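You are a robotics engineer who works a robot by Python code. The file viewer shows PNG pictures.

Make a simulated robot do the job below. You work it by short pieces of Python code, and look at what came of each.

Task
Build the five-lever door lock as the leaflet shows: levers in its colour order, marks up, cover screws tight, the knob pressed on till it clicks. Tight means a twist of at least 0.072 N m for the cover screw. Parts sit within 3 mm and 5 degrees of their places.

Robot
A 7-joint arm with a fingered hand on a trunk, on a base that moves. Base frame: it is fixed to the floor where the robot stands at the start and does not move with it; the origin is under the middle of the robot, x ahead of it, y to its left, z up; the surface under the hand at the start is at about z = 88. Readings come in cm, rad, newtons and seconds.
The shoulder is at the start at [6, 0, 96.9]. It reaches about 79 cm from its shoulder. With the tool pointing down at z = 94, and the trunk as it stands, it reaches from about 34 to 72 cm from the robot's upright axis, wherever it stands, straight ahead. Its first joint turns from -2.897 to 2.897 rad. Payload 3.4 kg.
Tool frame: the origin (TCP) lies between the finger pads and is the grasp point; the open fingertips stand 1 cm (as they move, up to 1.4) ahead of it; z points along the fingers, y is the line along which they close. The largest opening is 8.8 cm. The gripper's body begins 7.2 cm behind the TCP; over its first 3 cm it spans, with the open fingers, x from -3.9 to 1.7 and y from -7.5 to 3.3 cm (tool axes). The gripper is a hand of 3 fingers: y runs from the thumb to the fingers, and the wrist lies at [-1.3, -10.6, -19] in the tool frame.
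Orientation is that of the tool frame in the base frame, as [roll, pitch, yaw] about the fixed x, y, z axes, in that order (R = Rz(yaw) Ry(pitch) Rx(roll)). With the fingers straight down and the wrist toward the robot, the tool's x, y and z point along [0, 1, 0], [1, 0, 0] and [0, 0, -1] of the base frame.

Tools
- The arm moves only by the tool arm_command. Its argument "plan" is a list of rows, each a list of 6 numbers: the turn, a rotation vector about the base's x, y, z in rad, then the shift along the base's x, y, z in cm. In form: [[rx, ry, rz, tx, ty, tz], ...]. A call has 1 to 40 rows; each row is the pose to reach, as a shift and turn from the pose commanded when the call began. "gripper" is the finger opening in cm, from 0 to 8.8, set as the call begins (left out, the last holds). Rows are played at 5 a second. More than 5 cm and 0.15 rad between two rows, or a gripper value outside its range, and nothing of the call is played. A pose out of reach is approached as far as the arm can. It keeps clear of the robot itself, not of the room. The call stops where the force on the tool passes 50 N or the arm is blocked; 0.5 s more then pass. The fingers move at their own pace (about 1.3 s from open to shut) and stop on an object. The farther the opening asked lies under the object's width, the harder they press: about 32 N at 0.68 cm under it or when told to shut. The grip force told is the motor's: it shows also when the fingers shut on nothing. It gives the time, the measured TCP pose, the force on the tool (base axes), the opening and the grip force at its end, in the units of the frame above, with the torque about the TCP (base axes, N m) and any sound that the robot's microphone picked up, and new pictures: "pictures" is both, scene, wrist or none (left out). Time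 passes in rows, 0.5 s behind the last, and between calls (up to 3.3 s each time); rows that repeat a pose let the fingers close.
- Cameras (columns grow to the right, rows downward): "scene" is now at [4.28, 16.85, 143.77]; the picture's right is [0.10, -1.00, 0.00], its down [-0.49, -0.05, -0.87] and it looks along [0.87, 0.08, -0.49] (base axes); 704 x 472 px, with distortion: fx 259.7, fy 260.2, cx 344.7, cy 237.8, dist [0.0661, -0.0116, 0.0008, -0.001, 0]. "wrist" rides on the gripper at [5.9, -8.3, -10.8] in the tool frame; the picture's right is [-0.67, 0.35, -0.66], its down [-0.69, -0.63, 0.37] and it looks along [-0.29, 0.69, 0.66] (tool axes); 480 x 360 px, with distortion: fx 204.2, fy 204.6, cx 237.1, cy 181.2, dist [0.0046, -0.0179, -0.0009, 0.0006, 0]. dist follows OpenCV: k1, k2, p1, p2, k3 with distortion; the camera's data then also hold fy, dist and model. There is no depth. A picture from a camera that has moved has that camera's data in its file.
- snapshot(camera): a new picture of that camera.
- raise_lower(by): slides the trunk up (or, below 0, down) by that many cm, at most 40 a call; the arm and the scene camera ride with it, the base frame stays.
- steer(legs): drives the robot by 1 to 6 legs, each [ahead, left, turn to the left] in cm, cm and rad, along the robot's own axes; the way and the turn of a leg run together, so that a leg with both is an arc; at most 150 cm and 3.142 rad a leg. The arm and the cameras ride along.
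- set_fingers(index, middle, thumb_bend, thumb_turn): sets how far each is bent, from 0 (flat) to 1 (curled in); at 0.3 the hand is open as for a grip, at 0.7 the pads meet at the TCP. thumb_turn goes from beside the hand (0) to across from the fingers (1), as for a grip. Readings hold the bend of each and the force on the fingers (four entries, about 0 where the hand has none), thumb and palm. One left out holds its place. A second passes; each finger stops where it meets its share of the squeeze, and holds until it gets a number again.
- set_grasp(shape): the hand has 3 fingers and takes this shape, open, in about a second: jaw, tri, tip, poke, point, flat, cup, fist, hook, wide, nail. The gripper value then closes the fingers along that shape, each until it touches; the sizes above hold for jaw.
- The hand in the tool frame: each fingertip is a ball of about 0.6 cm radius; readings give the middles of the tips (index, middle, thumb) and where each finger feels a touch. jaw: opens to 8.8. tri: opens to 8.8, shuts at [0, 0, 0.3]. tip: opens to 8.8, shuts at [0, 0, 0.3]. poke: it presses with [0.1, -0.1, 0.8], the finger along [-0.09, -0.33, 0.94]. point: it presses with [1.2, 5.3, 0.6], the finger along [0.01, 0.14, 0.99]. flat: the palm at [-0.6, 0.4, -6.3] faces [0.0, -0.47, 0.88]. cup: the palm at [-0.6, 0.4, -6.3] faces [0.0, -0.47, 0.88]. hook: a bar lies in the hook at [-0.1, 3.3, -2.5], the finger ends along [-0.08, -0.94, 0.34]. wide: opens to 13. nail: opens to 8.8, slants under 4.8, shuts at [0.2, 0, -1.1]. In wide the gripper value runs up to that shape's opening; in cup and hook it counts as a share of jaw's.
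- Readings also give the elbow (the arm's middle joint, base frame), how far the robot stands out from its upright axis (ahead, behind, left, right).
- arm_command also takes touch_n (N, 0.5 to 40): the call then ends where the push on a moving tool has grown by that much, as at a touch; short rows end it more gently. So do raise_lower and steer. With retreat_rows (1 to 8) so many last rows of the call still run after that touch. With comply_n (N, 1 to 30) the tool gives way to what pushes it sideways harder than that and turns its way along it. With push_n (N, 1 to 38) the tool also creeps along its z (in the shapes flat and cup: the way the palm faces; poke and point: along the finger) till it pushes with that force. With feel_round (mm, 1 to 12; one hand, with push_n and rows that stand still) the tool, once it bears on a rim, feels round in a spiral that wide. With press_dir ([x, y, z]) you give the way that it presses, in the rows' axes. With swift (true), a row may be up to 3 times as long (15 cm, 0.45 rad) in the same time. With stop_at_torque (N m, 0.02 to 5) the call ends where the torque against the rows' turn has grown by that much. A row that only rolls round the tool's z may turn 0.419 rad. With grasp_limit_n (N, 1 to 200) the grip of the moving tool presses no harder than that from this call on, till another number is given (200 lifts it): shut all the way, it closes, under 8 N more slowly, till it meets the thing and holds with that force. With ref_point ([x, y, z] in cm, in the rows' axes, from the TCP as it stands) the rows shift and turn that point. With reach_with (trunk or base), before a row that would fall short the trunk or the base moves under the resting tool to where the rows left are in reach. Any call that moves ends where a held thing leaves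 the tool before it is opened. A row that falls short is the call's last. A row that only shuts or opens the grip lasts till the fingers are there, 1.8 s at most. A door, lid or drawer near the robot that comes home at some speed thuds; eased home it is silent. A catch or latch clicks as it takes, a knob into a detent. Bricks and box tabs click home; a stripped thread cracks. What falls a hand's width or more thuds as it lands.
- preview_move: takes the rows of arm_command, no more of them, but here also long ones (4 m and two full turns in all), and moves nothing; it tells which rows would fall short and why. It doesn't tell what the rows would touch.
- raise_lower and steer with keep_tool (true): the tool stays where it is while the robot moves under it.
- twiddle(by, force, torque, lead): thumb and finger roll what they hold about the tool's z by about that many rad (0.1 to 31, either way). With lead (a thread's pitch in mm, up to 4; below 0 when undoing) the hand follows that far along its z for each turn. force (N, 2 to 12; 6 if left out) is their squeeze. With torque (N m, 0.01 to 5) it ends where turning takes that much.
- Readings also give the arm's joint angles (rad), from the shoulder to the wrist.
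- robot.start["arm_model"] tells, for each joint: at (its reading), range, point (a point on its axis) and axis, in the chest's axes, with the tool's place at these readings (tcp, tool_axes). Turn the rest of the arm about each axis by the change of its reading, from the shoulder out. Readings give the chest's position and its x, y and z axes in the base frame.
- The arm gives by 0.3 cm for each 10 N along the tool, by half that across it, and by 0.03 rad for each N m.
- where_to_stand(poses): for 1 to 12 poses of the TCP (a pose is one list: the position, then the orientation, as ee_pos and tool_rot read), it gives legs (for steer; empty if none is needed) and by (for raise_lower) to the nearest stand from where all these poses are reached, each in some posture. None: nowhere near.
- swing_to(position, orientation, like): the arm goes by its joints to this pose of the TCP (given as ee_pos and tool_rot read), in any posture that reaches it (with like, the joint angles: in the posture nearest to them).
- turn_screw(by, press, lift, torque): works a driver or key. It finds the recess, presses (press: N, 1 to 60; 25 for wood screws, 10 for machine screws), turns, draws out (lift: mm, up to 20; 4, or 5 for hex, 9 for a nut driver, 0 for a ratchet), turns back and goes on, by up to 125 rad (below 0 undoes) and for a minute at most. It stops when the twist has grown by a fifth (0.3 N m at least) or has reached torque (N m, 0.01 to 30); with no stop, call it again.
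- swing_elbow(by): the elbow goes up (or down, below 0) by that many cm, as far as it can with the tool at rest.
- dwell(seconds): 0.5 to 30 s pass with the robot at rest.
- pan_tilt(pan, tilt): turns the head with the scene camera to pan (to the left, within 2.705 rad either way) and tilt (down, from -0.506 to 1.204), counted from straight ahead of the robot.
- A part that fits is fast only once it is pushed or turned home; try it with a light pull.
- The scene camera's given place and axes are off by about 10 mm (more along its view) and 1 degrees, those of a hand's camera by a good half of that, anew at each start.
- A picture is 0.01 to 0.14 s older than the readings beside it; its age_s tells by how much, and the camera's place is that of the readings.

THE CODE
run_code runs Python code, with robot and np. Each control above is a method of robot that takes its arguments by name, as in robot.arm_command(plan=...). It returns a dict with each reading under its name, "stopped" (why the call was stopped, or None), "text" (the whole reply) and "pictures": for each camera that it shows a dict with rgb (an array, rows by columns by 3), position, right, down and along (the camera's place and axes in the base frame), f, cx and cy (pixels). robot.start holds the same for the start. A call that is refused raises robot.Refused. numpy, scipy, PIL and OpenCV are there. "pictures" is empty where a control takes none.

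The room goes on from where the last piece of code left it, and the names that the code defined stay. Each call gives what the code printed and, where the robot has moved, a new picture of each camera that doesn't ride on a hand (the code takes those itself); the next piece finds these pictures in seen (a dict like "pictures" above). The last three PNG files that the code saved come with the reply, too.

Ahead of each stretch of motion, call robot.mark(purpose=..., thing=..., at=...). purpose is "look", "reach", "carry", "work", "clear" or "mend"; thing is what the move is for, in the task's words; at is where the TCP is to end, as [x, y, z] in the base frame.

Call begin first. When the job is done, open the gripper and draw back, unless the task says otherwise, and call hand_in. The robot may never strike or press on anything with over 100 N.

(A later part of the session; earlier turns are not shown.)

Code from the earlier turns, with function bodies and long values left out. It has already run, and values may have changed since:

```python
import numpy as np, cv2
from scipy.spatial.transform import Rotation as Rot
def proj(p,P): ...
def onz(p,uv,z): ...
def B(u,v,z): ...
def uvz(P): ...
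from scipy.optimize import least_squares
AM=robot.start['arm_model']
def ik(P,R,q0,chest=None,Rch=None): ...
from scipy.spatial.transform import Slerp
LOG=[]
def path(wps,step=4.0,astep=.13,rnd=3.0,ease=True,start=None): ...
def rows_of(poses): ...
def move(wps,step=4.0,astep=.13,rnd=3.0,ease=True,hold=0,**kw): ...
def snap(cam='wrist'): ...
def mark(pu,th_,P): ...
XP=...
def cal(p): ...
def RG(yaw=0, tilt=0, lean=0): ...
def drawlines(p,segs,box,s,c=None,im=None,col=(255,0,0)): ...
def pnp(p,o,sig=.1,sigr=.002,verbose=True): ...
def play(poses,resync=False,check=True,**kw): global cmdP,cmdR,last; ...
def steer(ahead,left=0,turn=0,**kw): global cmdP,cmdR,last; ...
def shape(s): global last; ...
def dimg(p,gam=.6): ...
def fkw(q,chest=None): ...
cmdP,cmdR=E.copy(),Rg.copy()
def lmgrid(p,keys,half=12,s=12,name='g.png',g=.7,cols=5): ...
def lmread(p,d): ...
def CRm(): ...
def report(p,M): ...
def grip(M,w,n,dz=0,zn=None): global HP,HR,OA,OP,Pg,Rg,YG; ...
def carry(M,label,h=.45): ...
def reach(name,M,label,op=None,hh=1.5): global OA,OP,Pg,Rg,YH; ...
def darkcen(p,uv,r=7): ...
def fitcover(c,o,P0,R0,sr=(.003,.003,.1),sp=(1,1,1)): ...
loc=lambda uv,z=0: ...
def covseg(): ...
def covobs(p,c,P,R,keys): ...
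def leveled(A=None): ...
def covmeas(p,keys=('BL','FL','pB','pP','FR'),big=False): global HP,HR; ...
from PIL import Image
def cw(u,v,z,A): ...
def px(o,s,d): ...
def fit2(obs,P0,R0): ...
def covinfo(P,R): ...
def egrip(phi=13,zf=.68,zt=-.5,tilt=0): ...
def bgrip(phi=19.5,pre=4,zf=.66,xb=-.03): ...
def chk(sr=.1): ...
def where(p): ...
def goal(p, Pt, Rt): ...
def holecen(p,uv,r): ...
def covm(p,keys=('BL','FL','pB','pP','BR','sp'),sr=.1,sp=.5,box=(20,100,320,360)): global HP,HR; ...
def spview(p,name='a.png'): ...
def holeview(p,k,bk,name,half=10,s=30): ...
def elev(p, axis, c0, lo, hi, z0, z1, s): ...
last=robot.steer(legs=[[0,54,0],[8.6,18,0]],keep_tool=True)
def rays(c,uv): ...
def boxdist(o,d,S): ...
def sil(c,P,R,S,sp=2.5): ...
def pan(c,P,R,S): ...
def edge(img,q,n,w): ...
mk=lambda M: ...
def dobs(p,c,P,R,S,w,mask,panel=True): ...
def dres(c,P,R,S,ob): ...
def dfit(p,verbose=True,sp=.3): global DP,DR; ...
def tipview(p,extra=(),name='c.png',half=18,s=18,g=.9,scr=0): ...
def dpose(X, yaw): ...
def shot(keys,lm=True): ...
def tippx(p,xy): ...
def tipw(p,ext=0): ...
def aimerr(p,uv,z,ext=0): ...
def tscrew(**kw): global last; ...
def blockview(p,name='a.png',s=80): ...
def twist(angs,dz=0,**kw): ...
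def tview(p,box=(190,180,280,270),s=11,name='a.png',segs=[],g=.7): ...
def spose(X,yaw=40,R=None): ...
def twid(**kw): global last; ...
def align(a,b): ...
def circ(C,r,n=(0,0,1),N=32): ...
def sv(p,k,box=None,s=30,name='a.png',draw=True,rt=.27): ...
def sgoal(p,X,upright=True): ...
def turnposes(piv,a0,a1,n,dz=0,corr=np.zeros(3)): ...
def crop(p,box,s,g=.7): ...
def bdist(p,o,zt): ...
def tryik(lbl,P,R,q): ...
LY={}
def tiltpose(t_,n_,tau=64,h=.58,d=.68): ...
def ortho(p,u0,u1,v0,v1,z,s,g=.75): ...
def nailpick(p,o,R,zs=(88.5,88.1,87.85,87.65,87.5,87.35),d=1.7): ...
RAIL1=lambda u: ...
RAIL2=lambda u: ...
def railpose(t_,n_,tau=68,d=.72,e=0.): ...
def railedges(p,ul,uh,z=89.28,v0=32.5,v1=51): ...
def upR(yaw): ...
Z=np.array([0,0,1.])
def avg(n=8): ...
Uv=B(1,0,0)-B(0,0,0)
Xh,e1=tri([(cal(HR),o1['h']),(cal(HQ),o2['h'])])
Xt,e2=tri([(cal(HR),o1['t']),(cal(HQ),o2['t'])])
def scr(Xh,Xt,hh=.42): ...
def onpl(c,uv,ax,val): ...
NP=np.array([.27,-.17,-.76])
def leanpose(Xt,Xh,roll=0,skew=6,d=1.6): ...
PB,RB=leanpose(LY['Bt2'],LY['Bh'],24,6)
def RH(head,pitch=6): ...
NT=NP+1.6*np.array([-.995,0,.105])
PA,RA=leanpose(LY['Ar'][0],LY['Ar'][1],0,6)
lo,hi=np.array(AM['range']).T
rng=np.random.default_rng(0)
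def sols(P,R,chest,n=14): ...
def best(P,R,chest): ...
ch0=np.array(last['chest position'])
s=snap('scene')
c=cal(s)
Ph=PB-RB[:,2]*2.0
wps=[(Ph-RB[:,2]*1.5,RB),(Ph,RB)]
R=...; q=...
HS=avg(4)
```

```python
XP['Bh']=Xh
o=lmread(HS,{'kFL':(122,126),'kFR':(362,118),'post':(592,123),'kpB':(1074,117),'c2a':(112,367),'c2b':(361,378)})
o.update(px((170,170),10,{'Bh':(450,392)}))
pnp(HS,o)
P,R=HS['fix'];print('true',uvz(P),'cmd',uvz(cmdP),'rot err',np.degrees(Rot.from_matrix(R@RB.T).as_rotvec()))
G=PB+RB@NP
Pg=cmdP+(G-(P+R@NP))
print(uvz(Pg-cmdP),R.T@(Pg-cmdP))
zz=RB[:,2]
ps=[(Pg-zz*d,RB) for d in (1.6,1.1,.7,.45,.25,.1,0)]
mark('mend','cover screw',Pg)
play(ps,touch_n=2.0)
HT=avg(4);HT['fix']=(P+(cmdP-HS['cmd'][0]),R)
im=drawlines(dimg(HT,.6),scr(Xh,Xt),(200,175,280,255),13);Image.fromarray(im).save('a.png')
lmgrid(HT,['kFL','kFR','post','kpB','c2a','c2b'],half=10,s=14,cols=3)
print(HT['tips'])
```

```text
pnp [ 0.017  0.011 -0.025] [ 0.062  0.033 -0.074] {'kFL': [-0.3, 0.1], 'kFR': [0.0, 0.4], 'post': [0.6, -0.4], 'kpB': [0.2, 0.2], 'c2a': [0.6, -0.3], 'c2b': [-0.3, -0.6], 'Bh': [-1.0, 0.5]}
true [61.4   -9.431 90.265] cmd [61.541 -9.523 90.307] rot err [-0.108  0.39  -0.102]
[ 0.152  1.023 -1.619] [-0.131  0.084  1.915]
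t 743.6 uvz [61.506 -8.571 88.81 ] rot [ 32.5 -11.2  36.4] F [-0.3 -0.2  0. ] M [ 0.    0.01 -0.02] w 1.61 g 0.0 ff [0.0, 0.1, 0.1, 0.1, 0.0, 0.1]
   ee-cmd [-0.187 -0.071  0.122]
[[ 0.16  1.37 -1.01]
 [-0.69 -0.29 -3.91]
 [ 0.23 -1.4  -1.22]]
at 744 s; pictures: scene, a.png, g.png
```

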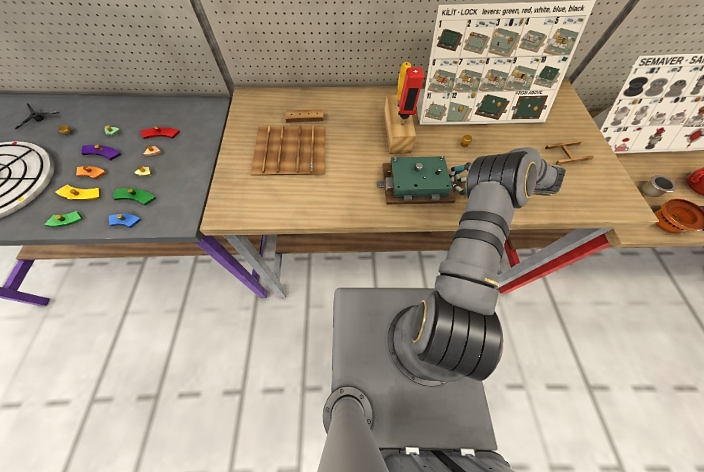

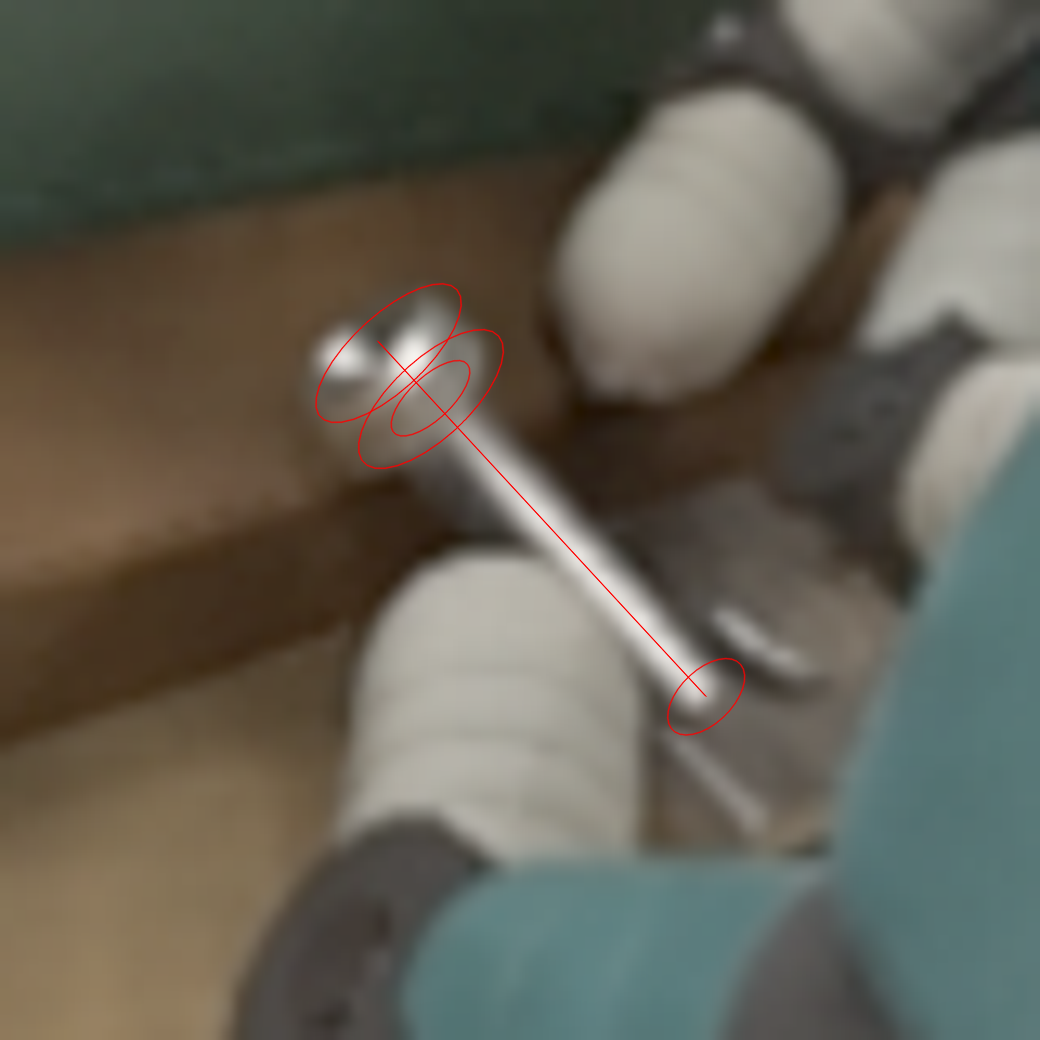

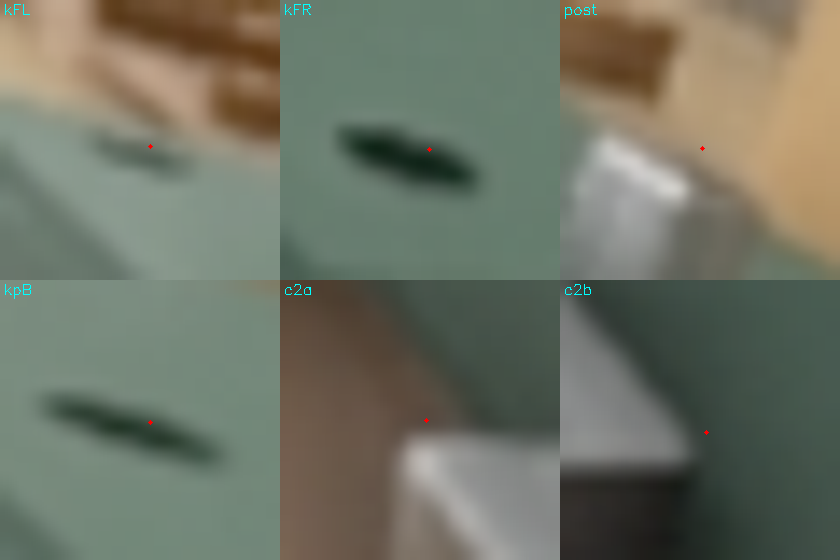

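```python
o=lmread(HT,{'kFL':(140,156),'kFR':(407,158),'post':(677,172),'kpB':(130,430),'c2a':(403,435),'c2b':(696,465)})
o.update(px((200,175),13,{'Bh':(372,350)}))
pnp(HT,o)
P,R=HT['fix'];d=G-(P+R@NP);print('in tool',R.T@d,'screw in tool',R.T@(Xh-P),R.T@(Xt-P))
assert np.linalg.norm(d)<.25
Pg=cmdP+d
play([(cmdP+d*.6,RB),(Pg,RB)],touch_n=2.0)
play([(cmdP,RB)]*6,gripper=0.0,grasp_limit_n=5)
HU=avg(4);HU['fix']=(P+d,R)
im=drawlines(dimg(HU,.6),scr(Xh,Xt),(200,175,280,255),13);Image.fromarray(im).save('a.png')
print(HU['tips'])
```

```text
pnp [ 0.09   0.116 -0.061] [ 0.028  0.023 -0.127] {'kFL': [-0.2, 0.1], 'kFR': [0.1, 0.6], 'post': [0.6, -0.7], 'kpB': [0.4, 0.3], 'c2a': [0.5, 0.0], 'c2b': [-0.6, -1.3], 'Bh': [-1.0, 0.2]}
in tool [ 0.011 -0.047  0.112] screw in tool [ 1.47  -0.224 -0.771] [-1.31  -0.206 -0.483]
t 744.3 uvz [61.516 -8.572 88.76 ] rot [ 32.5 -11.2  36.4] F [0.5 0.2 0.6] M [-0.01  0.04 -0.01] w 1.61 g 0.0 ff [0.0, 0.0, 0.1, 0.1, 0.0, 0.0]
   ee-cmd [-0.134 -0.119  0.176]
t 746.4 uvz [61.575 -8.583 88.69 ] rot [ 32.5 -11.2  36.4] F [-0.8 -0.1  1.9] M [ 0.01  0.02 -0.02] w 0.01 g 5.0 ff [4.9, 0.0, 0.0, 0.0, 4.8, 0.0]
   > mean force: [0.0, -0.01, 0.6]
   > touch: [[0.06, 0.07, -0.64], -, [0.11, -0.36, -0.7]]
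   ee-cmd [-0.075 -0.129  0.106]
[[ 0.29  0.42 -0.94]
 [-0.76 -0.39 -4.62]
 [ 0.13 -0.81 -1.21]]
at 746 s; pictures: scene, a.png
```

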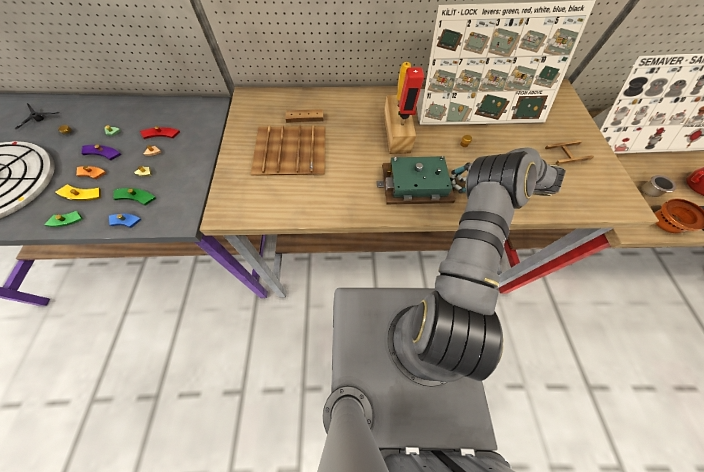

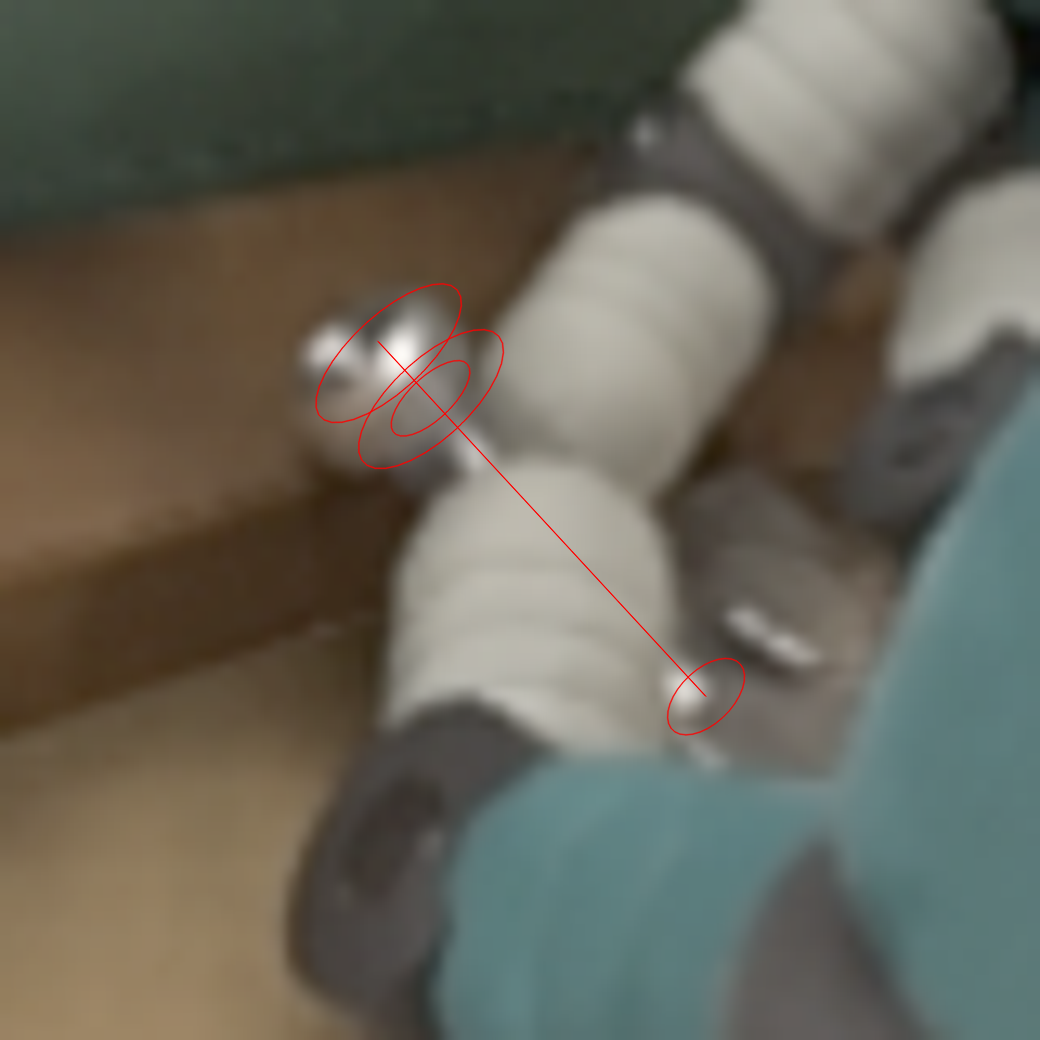

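```python
P1=cmdP.copy();up=-RB[:,2]
ps=[(P1+up*d,RB) for d in (.3,.9,1.7,2.5)]
mark('mend','cover screw',ps[-1][0])
play(ps)
HV=avg(4);HV['fix']=(HV['ee'],HV['R'])
def tscr(p,h,t,box=(200,175,280,255),s=13,name='a.png',g=.6):
    P,R=p['fix'];im=drawlines(dimg(p,g),scr(P+R@h,P+R@t),box,s);Image.fromarray(im).save(name);return im
sh_,st_=np.array([1.47,-.18,-.86]),np.array([-1.31,-.16,-.57])
tscr(HV,sh_,st_)
print(HV['tips'])
R1=RH(20);Phov=XP['kFR']+1.2*Z-R1@st_
wpsB=[(B(58.5,-10.5,95),Slerp([0,1],Rot.from_matrix([RB,R1]))(.35).as_matrix()),(B(57.8,-7,97.3),Slerp([0,1],Rot.from_matrix([RB,R1]))(.85).as_matrix()),(Phov+.8*Z,R1),(Phov,R1)]
ps=path(wpsB,3,.11,1.5,True);print(len(ps),robot.preview_move(plan=rows_of(ps))['text'])
q=np.array(last['joint angles'])
for P,R in ps[::2]+[ps[-1]]:
    q,e=ik(P,R,q);print(np.round(uvz(P),1),np.round(q,2),round(e,2),'wrist',np.round(uvz(P+R@[-1.3,-10.6,-19]),1),'body',np.round(uvz(P+R@[-3.9,3.3,-7.2]),1),np.round(uvz(P+R@[-3.9,-7.5,-10.2]),1))
```

```text
t 747.8 uvz [61.667 -9.787 90.65 ] rot [ 32.5 -11.2  36.4] F [-0.5  1.  -0.1] M [0.03 0.01 0.01] w 0.01 g 5.1 ff [3.7, 0.0, 0.1, 0.1, 4.0, 0.1]
   > touch: [[-0.07, -0.04, -0.6], -, [-0.07, -0.36, -0.52]]
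   ee-cmd [ 0.037  0.061 -0.009]
[[ 0.29  0.42 -0.94]
 [-0.68 -0.35 -4.73]
 [ 0.13 -0.81 -1.21]]
19 every row is in reach
fingertips at the last pose, as now bent (base frame): [[58.2, 4.3, 96.0], [54.6, 3.0, 95.4], [57.4, 5.2, 95.9]]
[61.3 -9.9 91.1] [ 0.34  1.2  -0.68  1.25 -1.45 -1.72  1.31] 0.0 wrist [ 52.8 -26.8 102. ] body [ 66.  -15.2  96.3] [ 57.2 -21.9  94.8]
[ 60.3 -10.1  92.5] [ 0.36  1.13 -0.65  1.43 -1.37 -1.73  1.34] 0.0 wrist [ 49.  -26.6 101.2] body [ 64.  -16.8  96.9] [ 54.1 -21.7  94.7]
[ 59.3 -10.3  94. ] [ 0.38  1.06 -0.63  1.6  -1.29 -1.72  1.38] 0.0 wrist [ 45.2 -25.7 100.5] body [ 61.7 -18.1  97.4] [ 51.2 -20.9  94.6]
[ 58.5 -10.3  95.1] [ 0.39  0.99 -0.59  1.77 -1.19 -1.71  1.42] 0.0 wrist [ 42.  -23.8  99.8] body [ 59.5 -18.7  97.6] [ 48.8 -19.3  94.5]
[58.3 -9.5 95.7] [ 0.39  0.93 -0.54  1.94 -1.06 -1.68  1.45] 0.0 wrist [ 39.7 -20.5  98.7] body [ 57.9 -18.2  97. ] [ 47.2 -16.6  94. ]
[58.1 -8.6 96.2] [ 0.38  0.86 -0.48  2.1  -0.9  -1.65  1.48] 0.0 wrist [ 38.  -16.7  98. ] body [ 56.3 -17.3  96.3] [ 46.1 -13.5  93.8]
[58.  -7.8 96.8] [ 0.38  0.8  -0.4   2.25 -0.72 -1.61  1.5 ] 0.0 wrist [ 36.7 -12.6  97.7] body [ 54.7 -16.   95.8] [ 45.3 -10.2  93.8]
[57.9 -7.  97.2] [ 0.36  0.74 -0.29  2.38 -0.5  -1.57  1.54] 0.0 wrist [36.1 -8.1 97.7] body [ 53.3 -14.2  95.2] [45.  -6.8 94.1]
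[58.7 -5.6 96.5] [ 0.33  0.73 -0.14  2.44 -0.19 -1.54  1.56] 0.0 wrist [37.  -3.1 97.1] body [ 53.  -11.6  93.6] [46.1 -2.8 93.6]
[59.  -5.1 95.5] [ 0.33  0.77 -0.09  2.43 -0.1  -1.54  1.56] 0.0 wrist [37.4 -1.7 96.2] body [ 53.  -10.8  92.4] [46.5 -1.7 92.7]
[59.  -5.1 95.5] [ 0.33  0.77 -0.09  2.43 -0.1  -1.54  1.56] 0.0 wrist [37.4 -1.7 96.2] body [ 53.  -10.8  92.4] [46.5 -1.7 92.7]
at 748 s; pictures: scene, a.png
```

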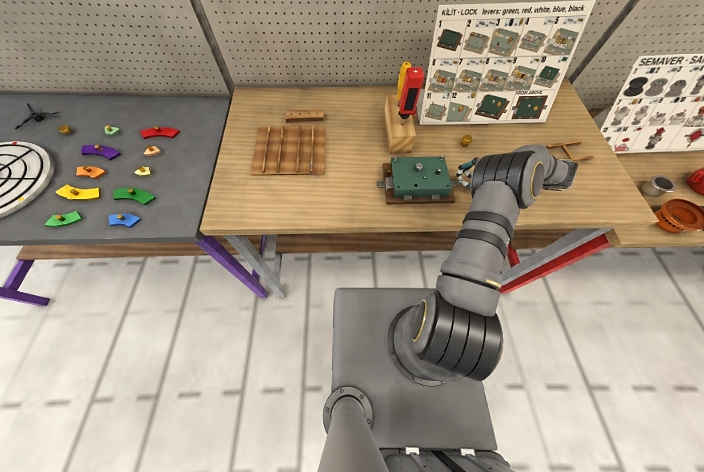

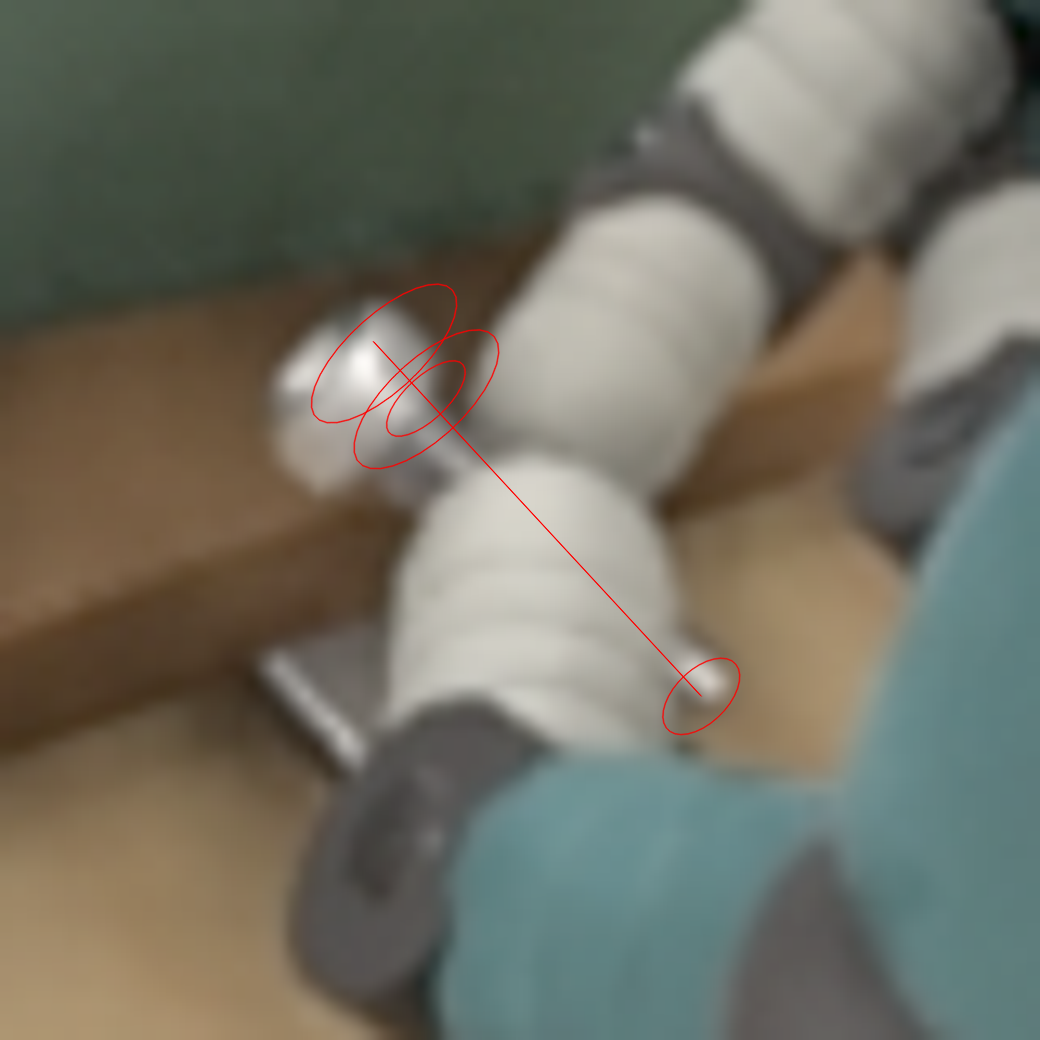

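```python
sh_,st_=np.array([1.47,-.19,-.53]),np.array([-1.31,-.19,-.65])
R1=RH(20,0.5);Phov=XP['kFR']+.9*Z-R1@st_
sl=Slerp([0,1],Rot.from_matrix([RB,R1]))
wpsB=[(B(59.5,-11,94.5),sl(.25).as_matrix()),(B(57.8,-7.5,97.6),sl(.85).as_matrix()),(Phov+1.2*Z,R1),(Phov,R1)]
ps=path(wpsB,2.5,.09,1.5,True);print(len(ps),robot.preview_move(plan=rows_of(ps))['text'])
print(robot.preview_move(plan=rows_of(ps+[(Phov-1.8*Z,R1)]))['text'])
mark('carry','cover screw',Phov)
play(ps)
HW=avg(4);HW['fix']=(HW['ee'],HW['R'])
tscr(HW,sh_,st_)
Image.fromarray(HW['rgb']).resize((1200,900),Image.BICUBIC).save('b.png')
lmgrid(HW,['kFL','kFR','post','kbt','kpB','pinP','c2a','c2b','c1a','c1b'],half=10,s=12,cols=5)
print(HW['tips'],last['joint angles'])
```

```text
24 every row is in reach
fingertips at the last pose, as now bent (base frame): [[58.1, 4.2, 95.6], [54.6, 3.0, 94.7], [57.3, 5.2, 95.6]]
every row is in reach
fingertips at the last pose, as now bent (base frame): [[58.1, 4.2, 93.8], [54.6, 3.0, 92.9], [57.3, 5.2, 93.8]]
t 753.1 uvz [58.788 -5.096 95.38 ] rot [ 77.5 -53.7 -54.5] F [-0.2 -0.6 -1.2] M [ 0.01 -0.01  0.02] w 0.01 g 4.6 ff [3.4, 0.0, 0.0, 0.0, 4.1, 0.0]
   > touch: [[-0.04, 0.01, -0.65], -, [-0.02, -0.44, -0.71]]
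   ee-cmd [-0.134  0.089  0.116]
[[ 0.29  0.42 -0.94]
 [-0.68 -0.35 -4.73]
 [ 0.13 -0.81 -1.21]] [0.398, 0.85, -0.028, 2.382, -0.131, -1.653, 1.58]
at 753 s; pictures: scene, a.png, b.png, g.png
```

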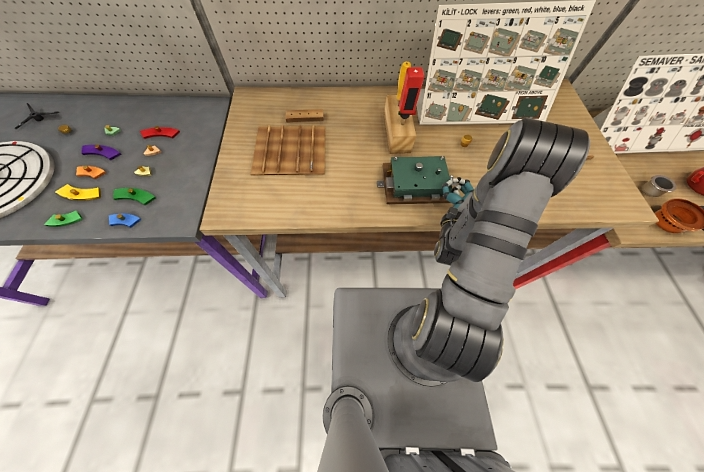

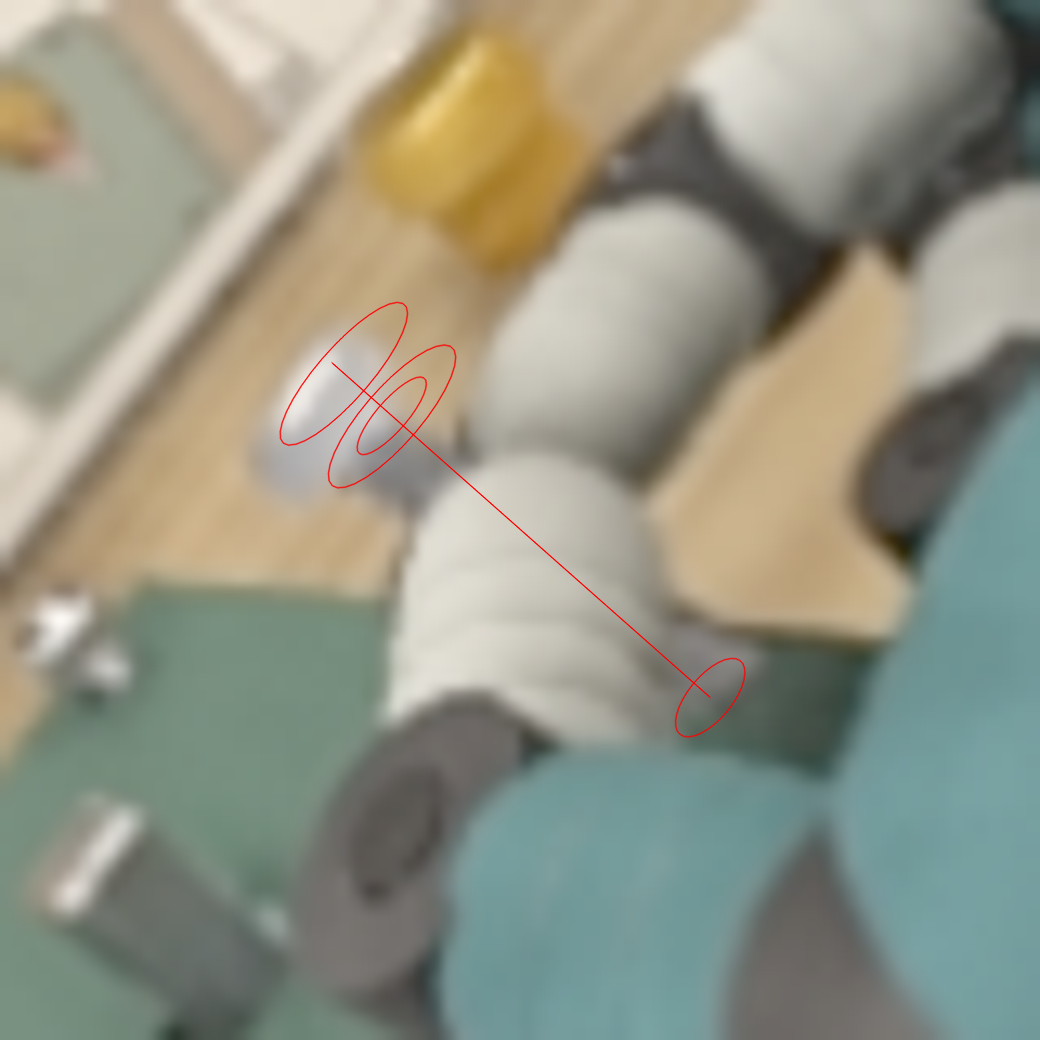

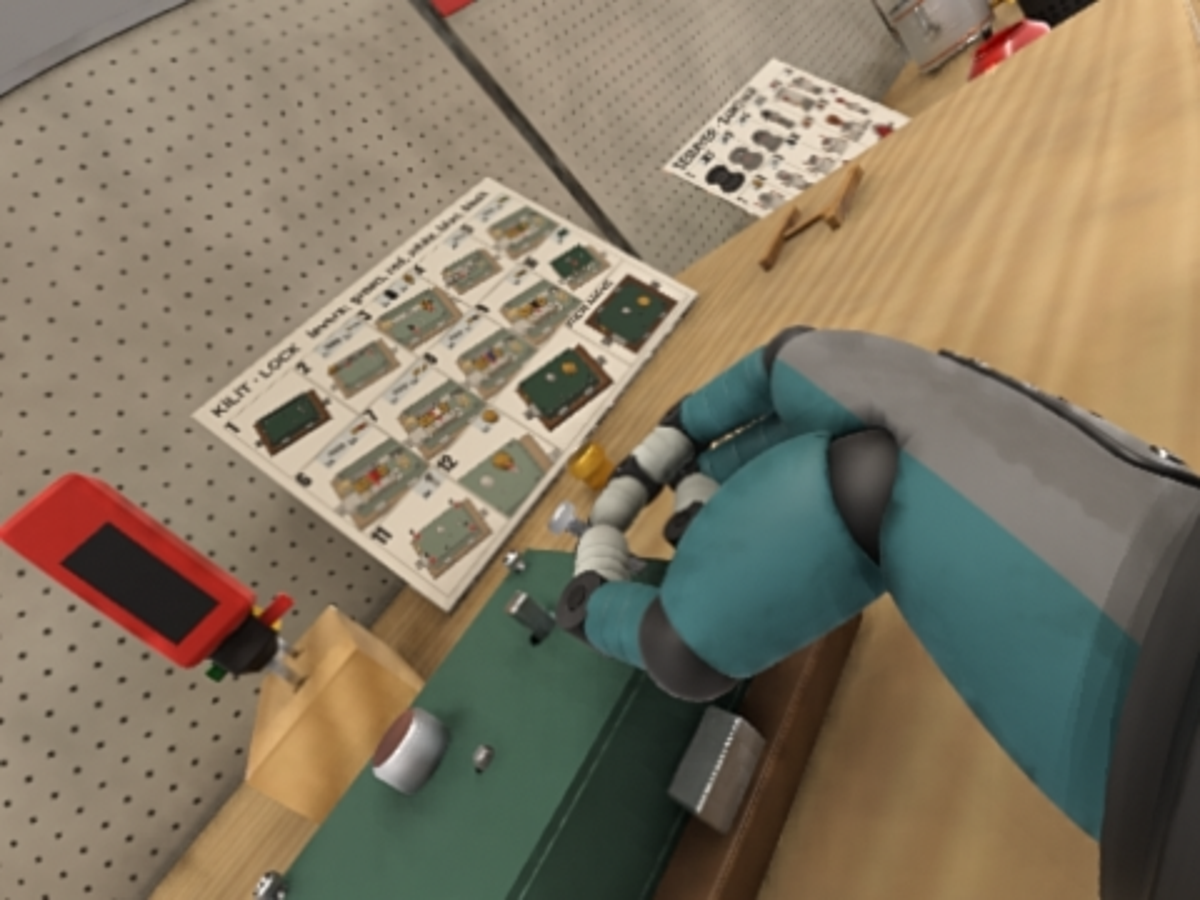

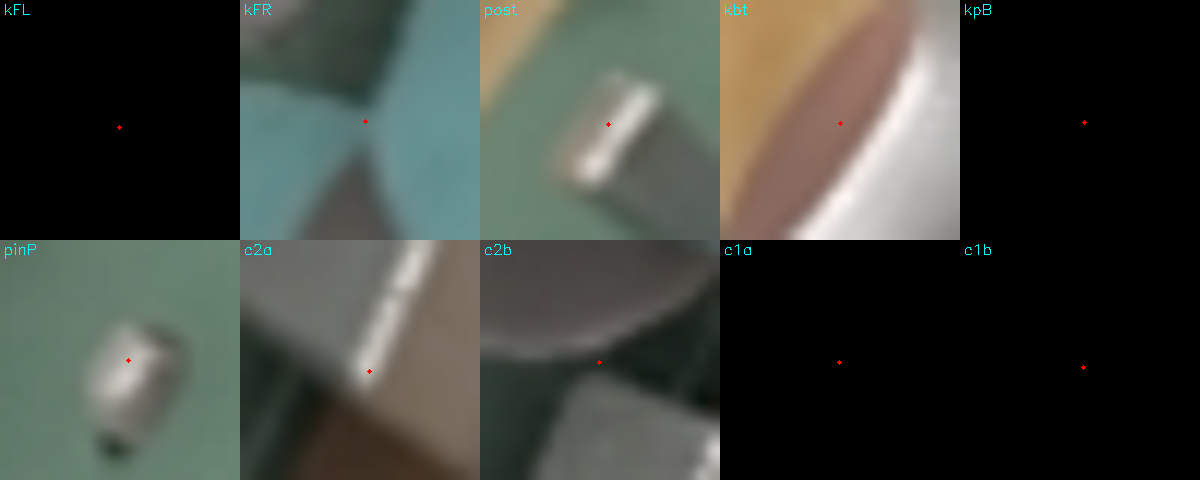

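```python
HX=avg(8);HX['fix']=HW['fix']
print(last['time_s'])
def stretch(im,lo_=None,hi_=None):
    f=im.astype(np.float32);lo_=np.percentile(f,1) if lo_ is None else lo_;hi_=np.percentile(f,99) if hi_ is None else hi_
    return np.clip((f-lo_)/(hi_-lo_)*255,0,255).astype(np.uint8)
a=np.hstack([stretch(crop(HX,(215,194,239,220),26,1)),stretch(crop(HX,(244,215,268,241),26,1))])
b=np.hstack([stretch(crop(HW,(215,194,239,220),26,1)),stretch(crop(HV,(244,215,268,241),26,1))])
Image.fromarray(a).save('a.png');Image.fromarray(b).save('b.png')
```

```text
753.1
at 753 s; pictures: a.png, b.png
```

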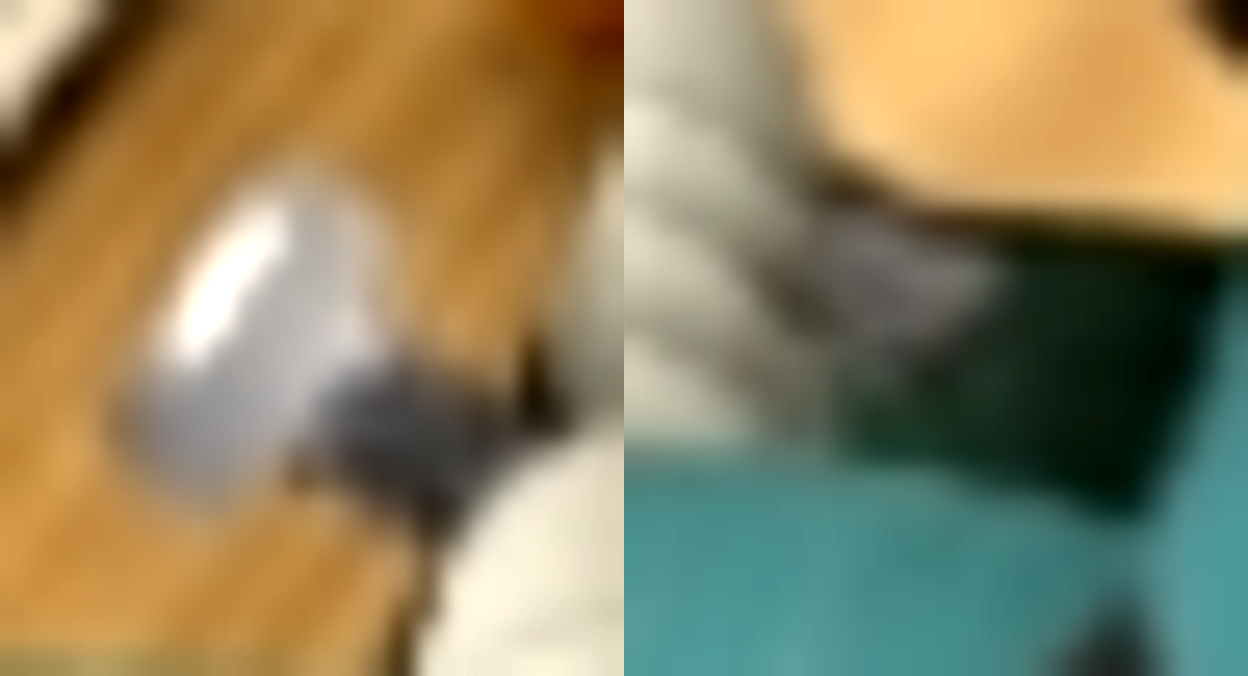

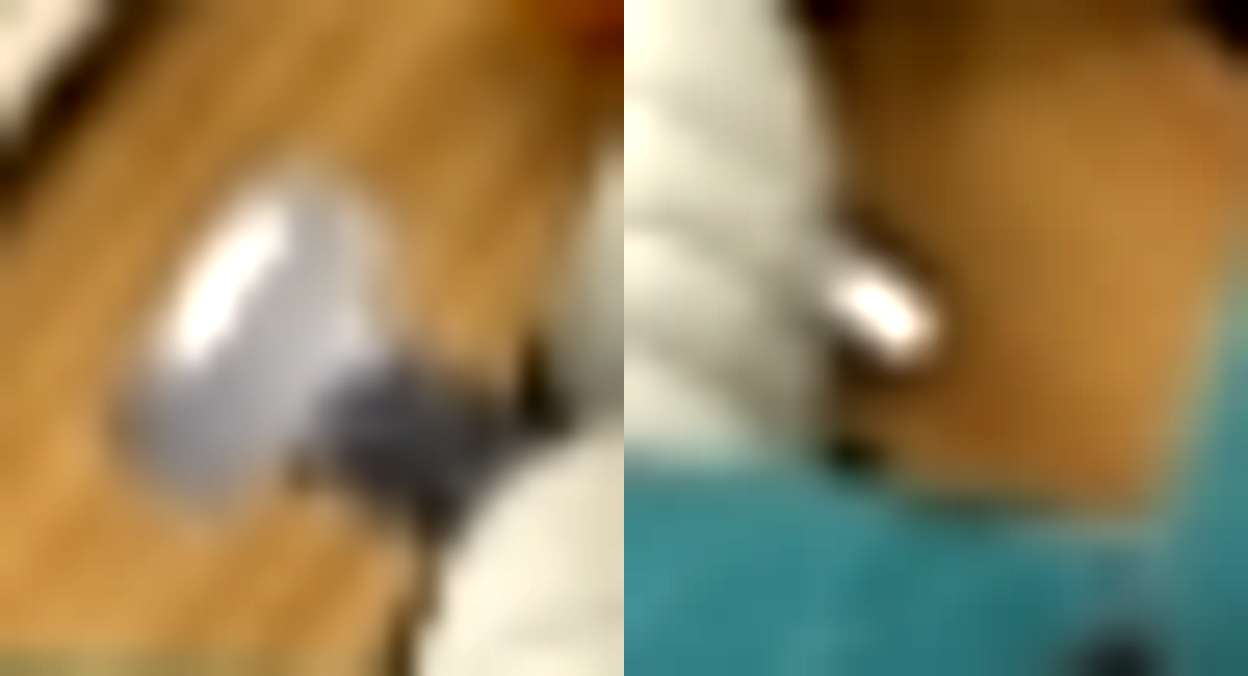

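```python
q_=dict(HX);q_['fix']=(np.zeros(3),np.eye(3));c0=cal(q_)
def fitscrew(hp,tp,y0=-.2,L=2.78,sa=.06,x0=0.):
    def f(x):
        h,t=x[:3],x[3:];m=t+(h-t)*(x0-t[0])/(h[0]-t[0]);a=(h-t)/np.linalg.norm(h-t)
        return np.r_[(proj(c0,h)-hp)/.4,(proj(c0,t)-tp)/.4,(np.linalg.norm(h-t)-L)/.04,(m[1]-y0)/.04,a[1]/sa]
    s=least_squares(f,np.r_[sh_,st_]);h,t=s.x[:3],s.x[3:];a=(h-t)/np.linalg.norm(h-t)
    print('h',np.round(h,2),'t',np.round(t,2),'L',round(np.linalg.norm(h-t),2),'tilt z %.1f y %.1f'%(np.degrees(np.arcsin(a[2])),np.degrees(np.arcsin(a[1]))),np.round(s.fun,1));return h,t
hp=px((215,194),26,{'a':(185,285)})['a'];tp=px((244,215),26,{'a':(326,315)})['a']
for sa in (.02,.06,1): h,t=fitscrew(hp,tp,sa=sa)
h,t=fitscrew(hp,tp,sa=.06)
P,R=HX['fix']
a=np.hstack([drawlines(dimg(HX,.8),scr(P+R@h,P+R@t),(215,194,239,220),26),drawlines(dimg(HX,.6),scr(P+R@h,P+R@t),(244,215,268,241),26)]);Image.fromarray(a).save('a.png')
lmgrid(HX,['post','kbt','pinP','c2a','c2b','c2c','kBR','stFLt','stFRt','stH'],half=16,s=8,cols=5)
s_=snap('scene');Image.fromarray(crop(s_,(435,165,485,205),20,.8)).save('b.png')
```

```text
h [ 1.45 -0.2  -0.14] t [-1.22 -0.2  -0.92] L 2.78 tilt z 16.4 y 0.0 [ 0.   0.  -0.  -0.   0.1 -0.   0. ]
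h [ 1.45 -0.2  -0.13] t [-1.22 -0.2  -0.92] L 2.78 tilt z 16.5 y 0.1 [ 0.  0. -0. -0.  0. -0.  0.]
h [ 1.44 -0.19 -0.13] t [-1.22 -0.21 -0.93] L 2.78 tilt z 16.8 y 0.3 [ 0.  0. -0. -0.  0. -0.  0.]
h [ 1.45 -0.2  -0.13] t [-1.22 -0.2  -0.92] L 2.78 tilt z 16.5 y 0.1 [ 0.  0. -0. -0.  0. -0.  0.]
at 753 s; pictures: a.png, g.png, b.png
```

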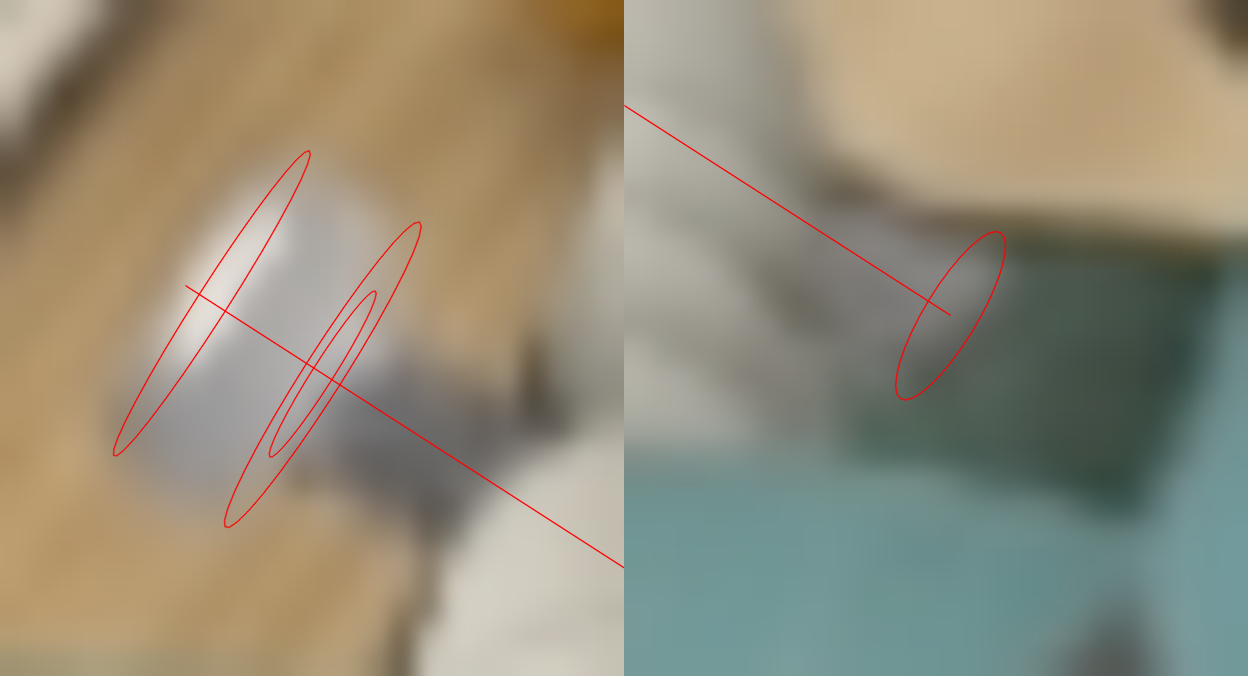

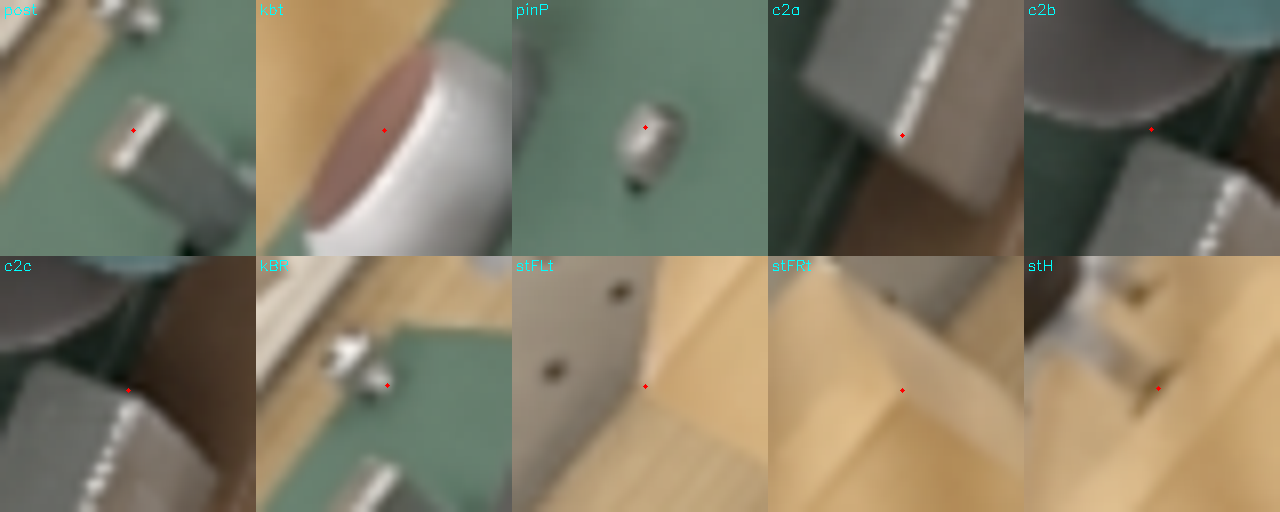

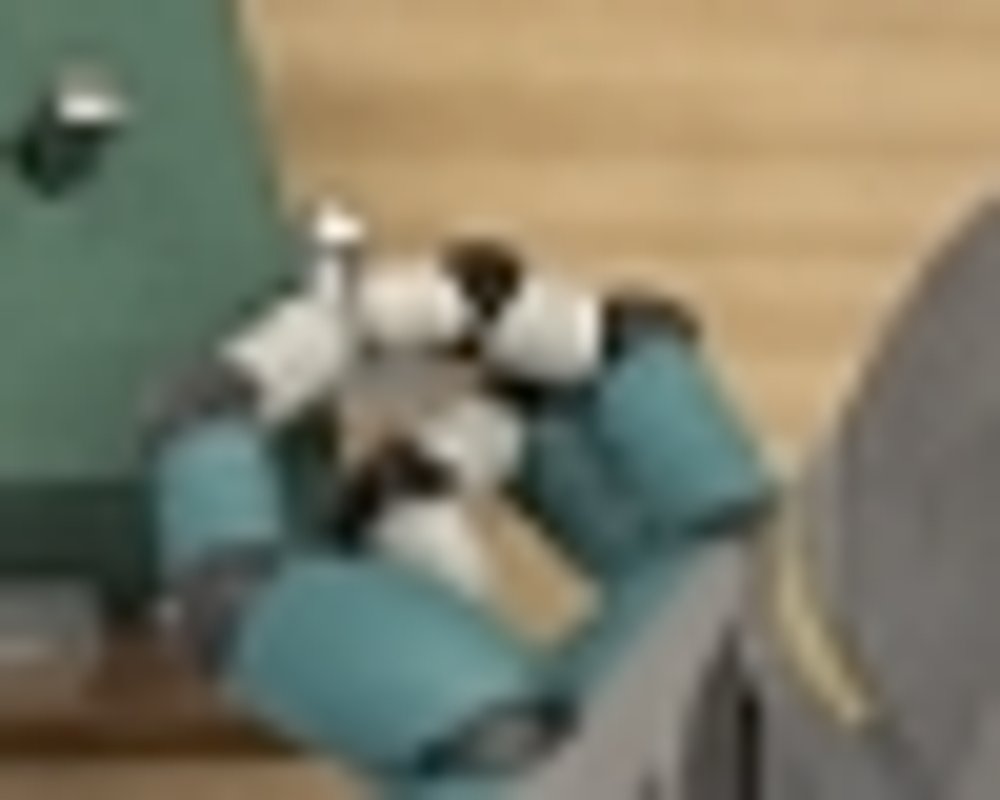

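```python
sh_,st_=h,t
o=lmread(HX,{'post':(131,136),'kbt':(372,138),'c2a':(897,144),'c2b':(1144,135),'c2c':(133,397),'stFLt':(642,389),'stFRt':(902,393)})
pnp(HX,o)
P,R=HX['fix'];print('tip',uvz(P+R@st_),'hole',uvz(XP['kFR']),'axis',uvz(R@(sh_-st_))/2.78)
dd=R[:,2].copy();dd[2]=0;dd/=np.linalg.norm(dd);ll=np.cross(Z,dd)
D=Rot.from_rotvec(-ll*np.radians(4)).as_matrix();print('new axis',uvz(D@R@(sh_-st_))/2.78,uvz((D@R)[:,2]))
Xg=XP['kFR']+.22*Z
Pn=Xg-D@R@st_;Pc=cmdP+(Pn-P);Rc_=D@cmdR
print('corner',uvz(Pn+D@R@[-3.9,3.3,-10.2]),'wrist',uvz(Pn+D@R@[-1.3,-10.6,-19]))
P0,R0=cmdP.copy(),cmdR.copy();sl=Slerp([0,1],Rot.from_matrix([R0,Rc_]))
ps=[(P0+(Pc-P0)*f,sl(g).as_matrix()) for f,g in [(.2,.3),(.45,.7),(.7,1),(.9,1),(1,1)]]
mark('carry','cover screw',Pc)
play(ps,touch_n=2.5)
HY=avg(8);HY['fix']=(Pn,D@R)
def nview(p,k,name='a.png',g=.6):
    P,R=p['fix'];S=scr(P+R@sh_,P+R@st_);bx=(244,215,268,241)
    a=drawlines(dimg(p,.8),S,(215,194,239,220),18);b=drawlines(dimg(p,g),S,bx,18);b=drawlines(dimg(p,g),circ(XP[k],.28),bx,18,im=b,col=(0,80,255))
    Image.fromarray(np.vstack([np.hstack([a,b]),np.hstack([stretch(crop(p,(215,194,239,220),18,1)),stretch(crop(p,bx,18,.7),20,170)])])).save(name)
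    c=cal(p);print('tip px',np.round((proj(c,P+R@st_)+.5-bx[:2])*18-.5+[432,468]),'hole px',np.round((proj(c,XP[k])+.5-bx[:2])*18-.5+[432,468]))
nview(HY,'kFR')
lmgrid(HY,['post','kbt','pinP','c2a','c2b','c2c','kBR','stFLt','stFRt','stH'],half=16,s=8,cols=5)
print(HY['tips'])
```

```text
pnp [ 0.027 -0.062 -0.028] [-0.005 -0.038  0.026] {'post': [-0.3, -0.2], 'kbt': [0.8, -0.3], 'c2a': [0.2, 0.0], 'c2b': [0.5, 0.1], 'c2c': [-0.9, 0.1], 'stFLt': [-0.1, 0.1], 'stFRt': [-0.4, 0.0]}
tip [57.867 -5.285 94.139] hole [58.236 -5.232 93.06 ] axis [0.276 0.094 0.957]
new axis [0.212 0.07  0.975] [0.936 0.346 0.063]
corner [ 50.924 -11.659  90.005] wrist [37.71  -1.745 92.128]
t 754.3 uvz [58.981 -5.099 94.53 ] rot [ 80.8 -56.2 -53.3] F [-0.3  0.1  0. ] M [ 0.01 -0.01 -0.02] w 0.01 g 5.2 ff [3.4, 0.1, 0.1, 0.0, 4.1, 0.0]
   > touch: [[-0.02, -0.04, -0.57], -, [0.05, -0.43, -0.62]]
   ee-cmd [-0.23   0.063  0.062]
tip px [657. 686.] hole px [698. 721.]
[[ 0.29  0.42 -0.94]
 [-0.68 -0.35 -4.73]
 [ 0.13 -0.81 -1.21]]
at 754 s; pictures: scene, a.png, g.png
```

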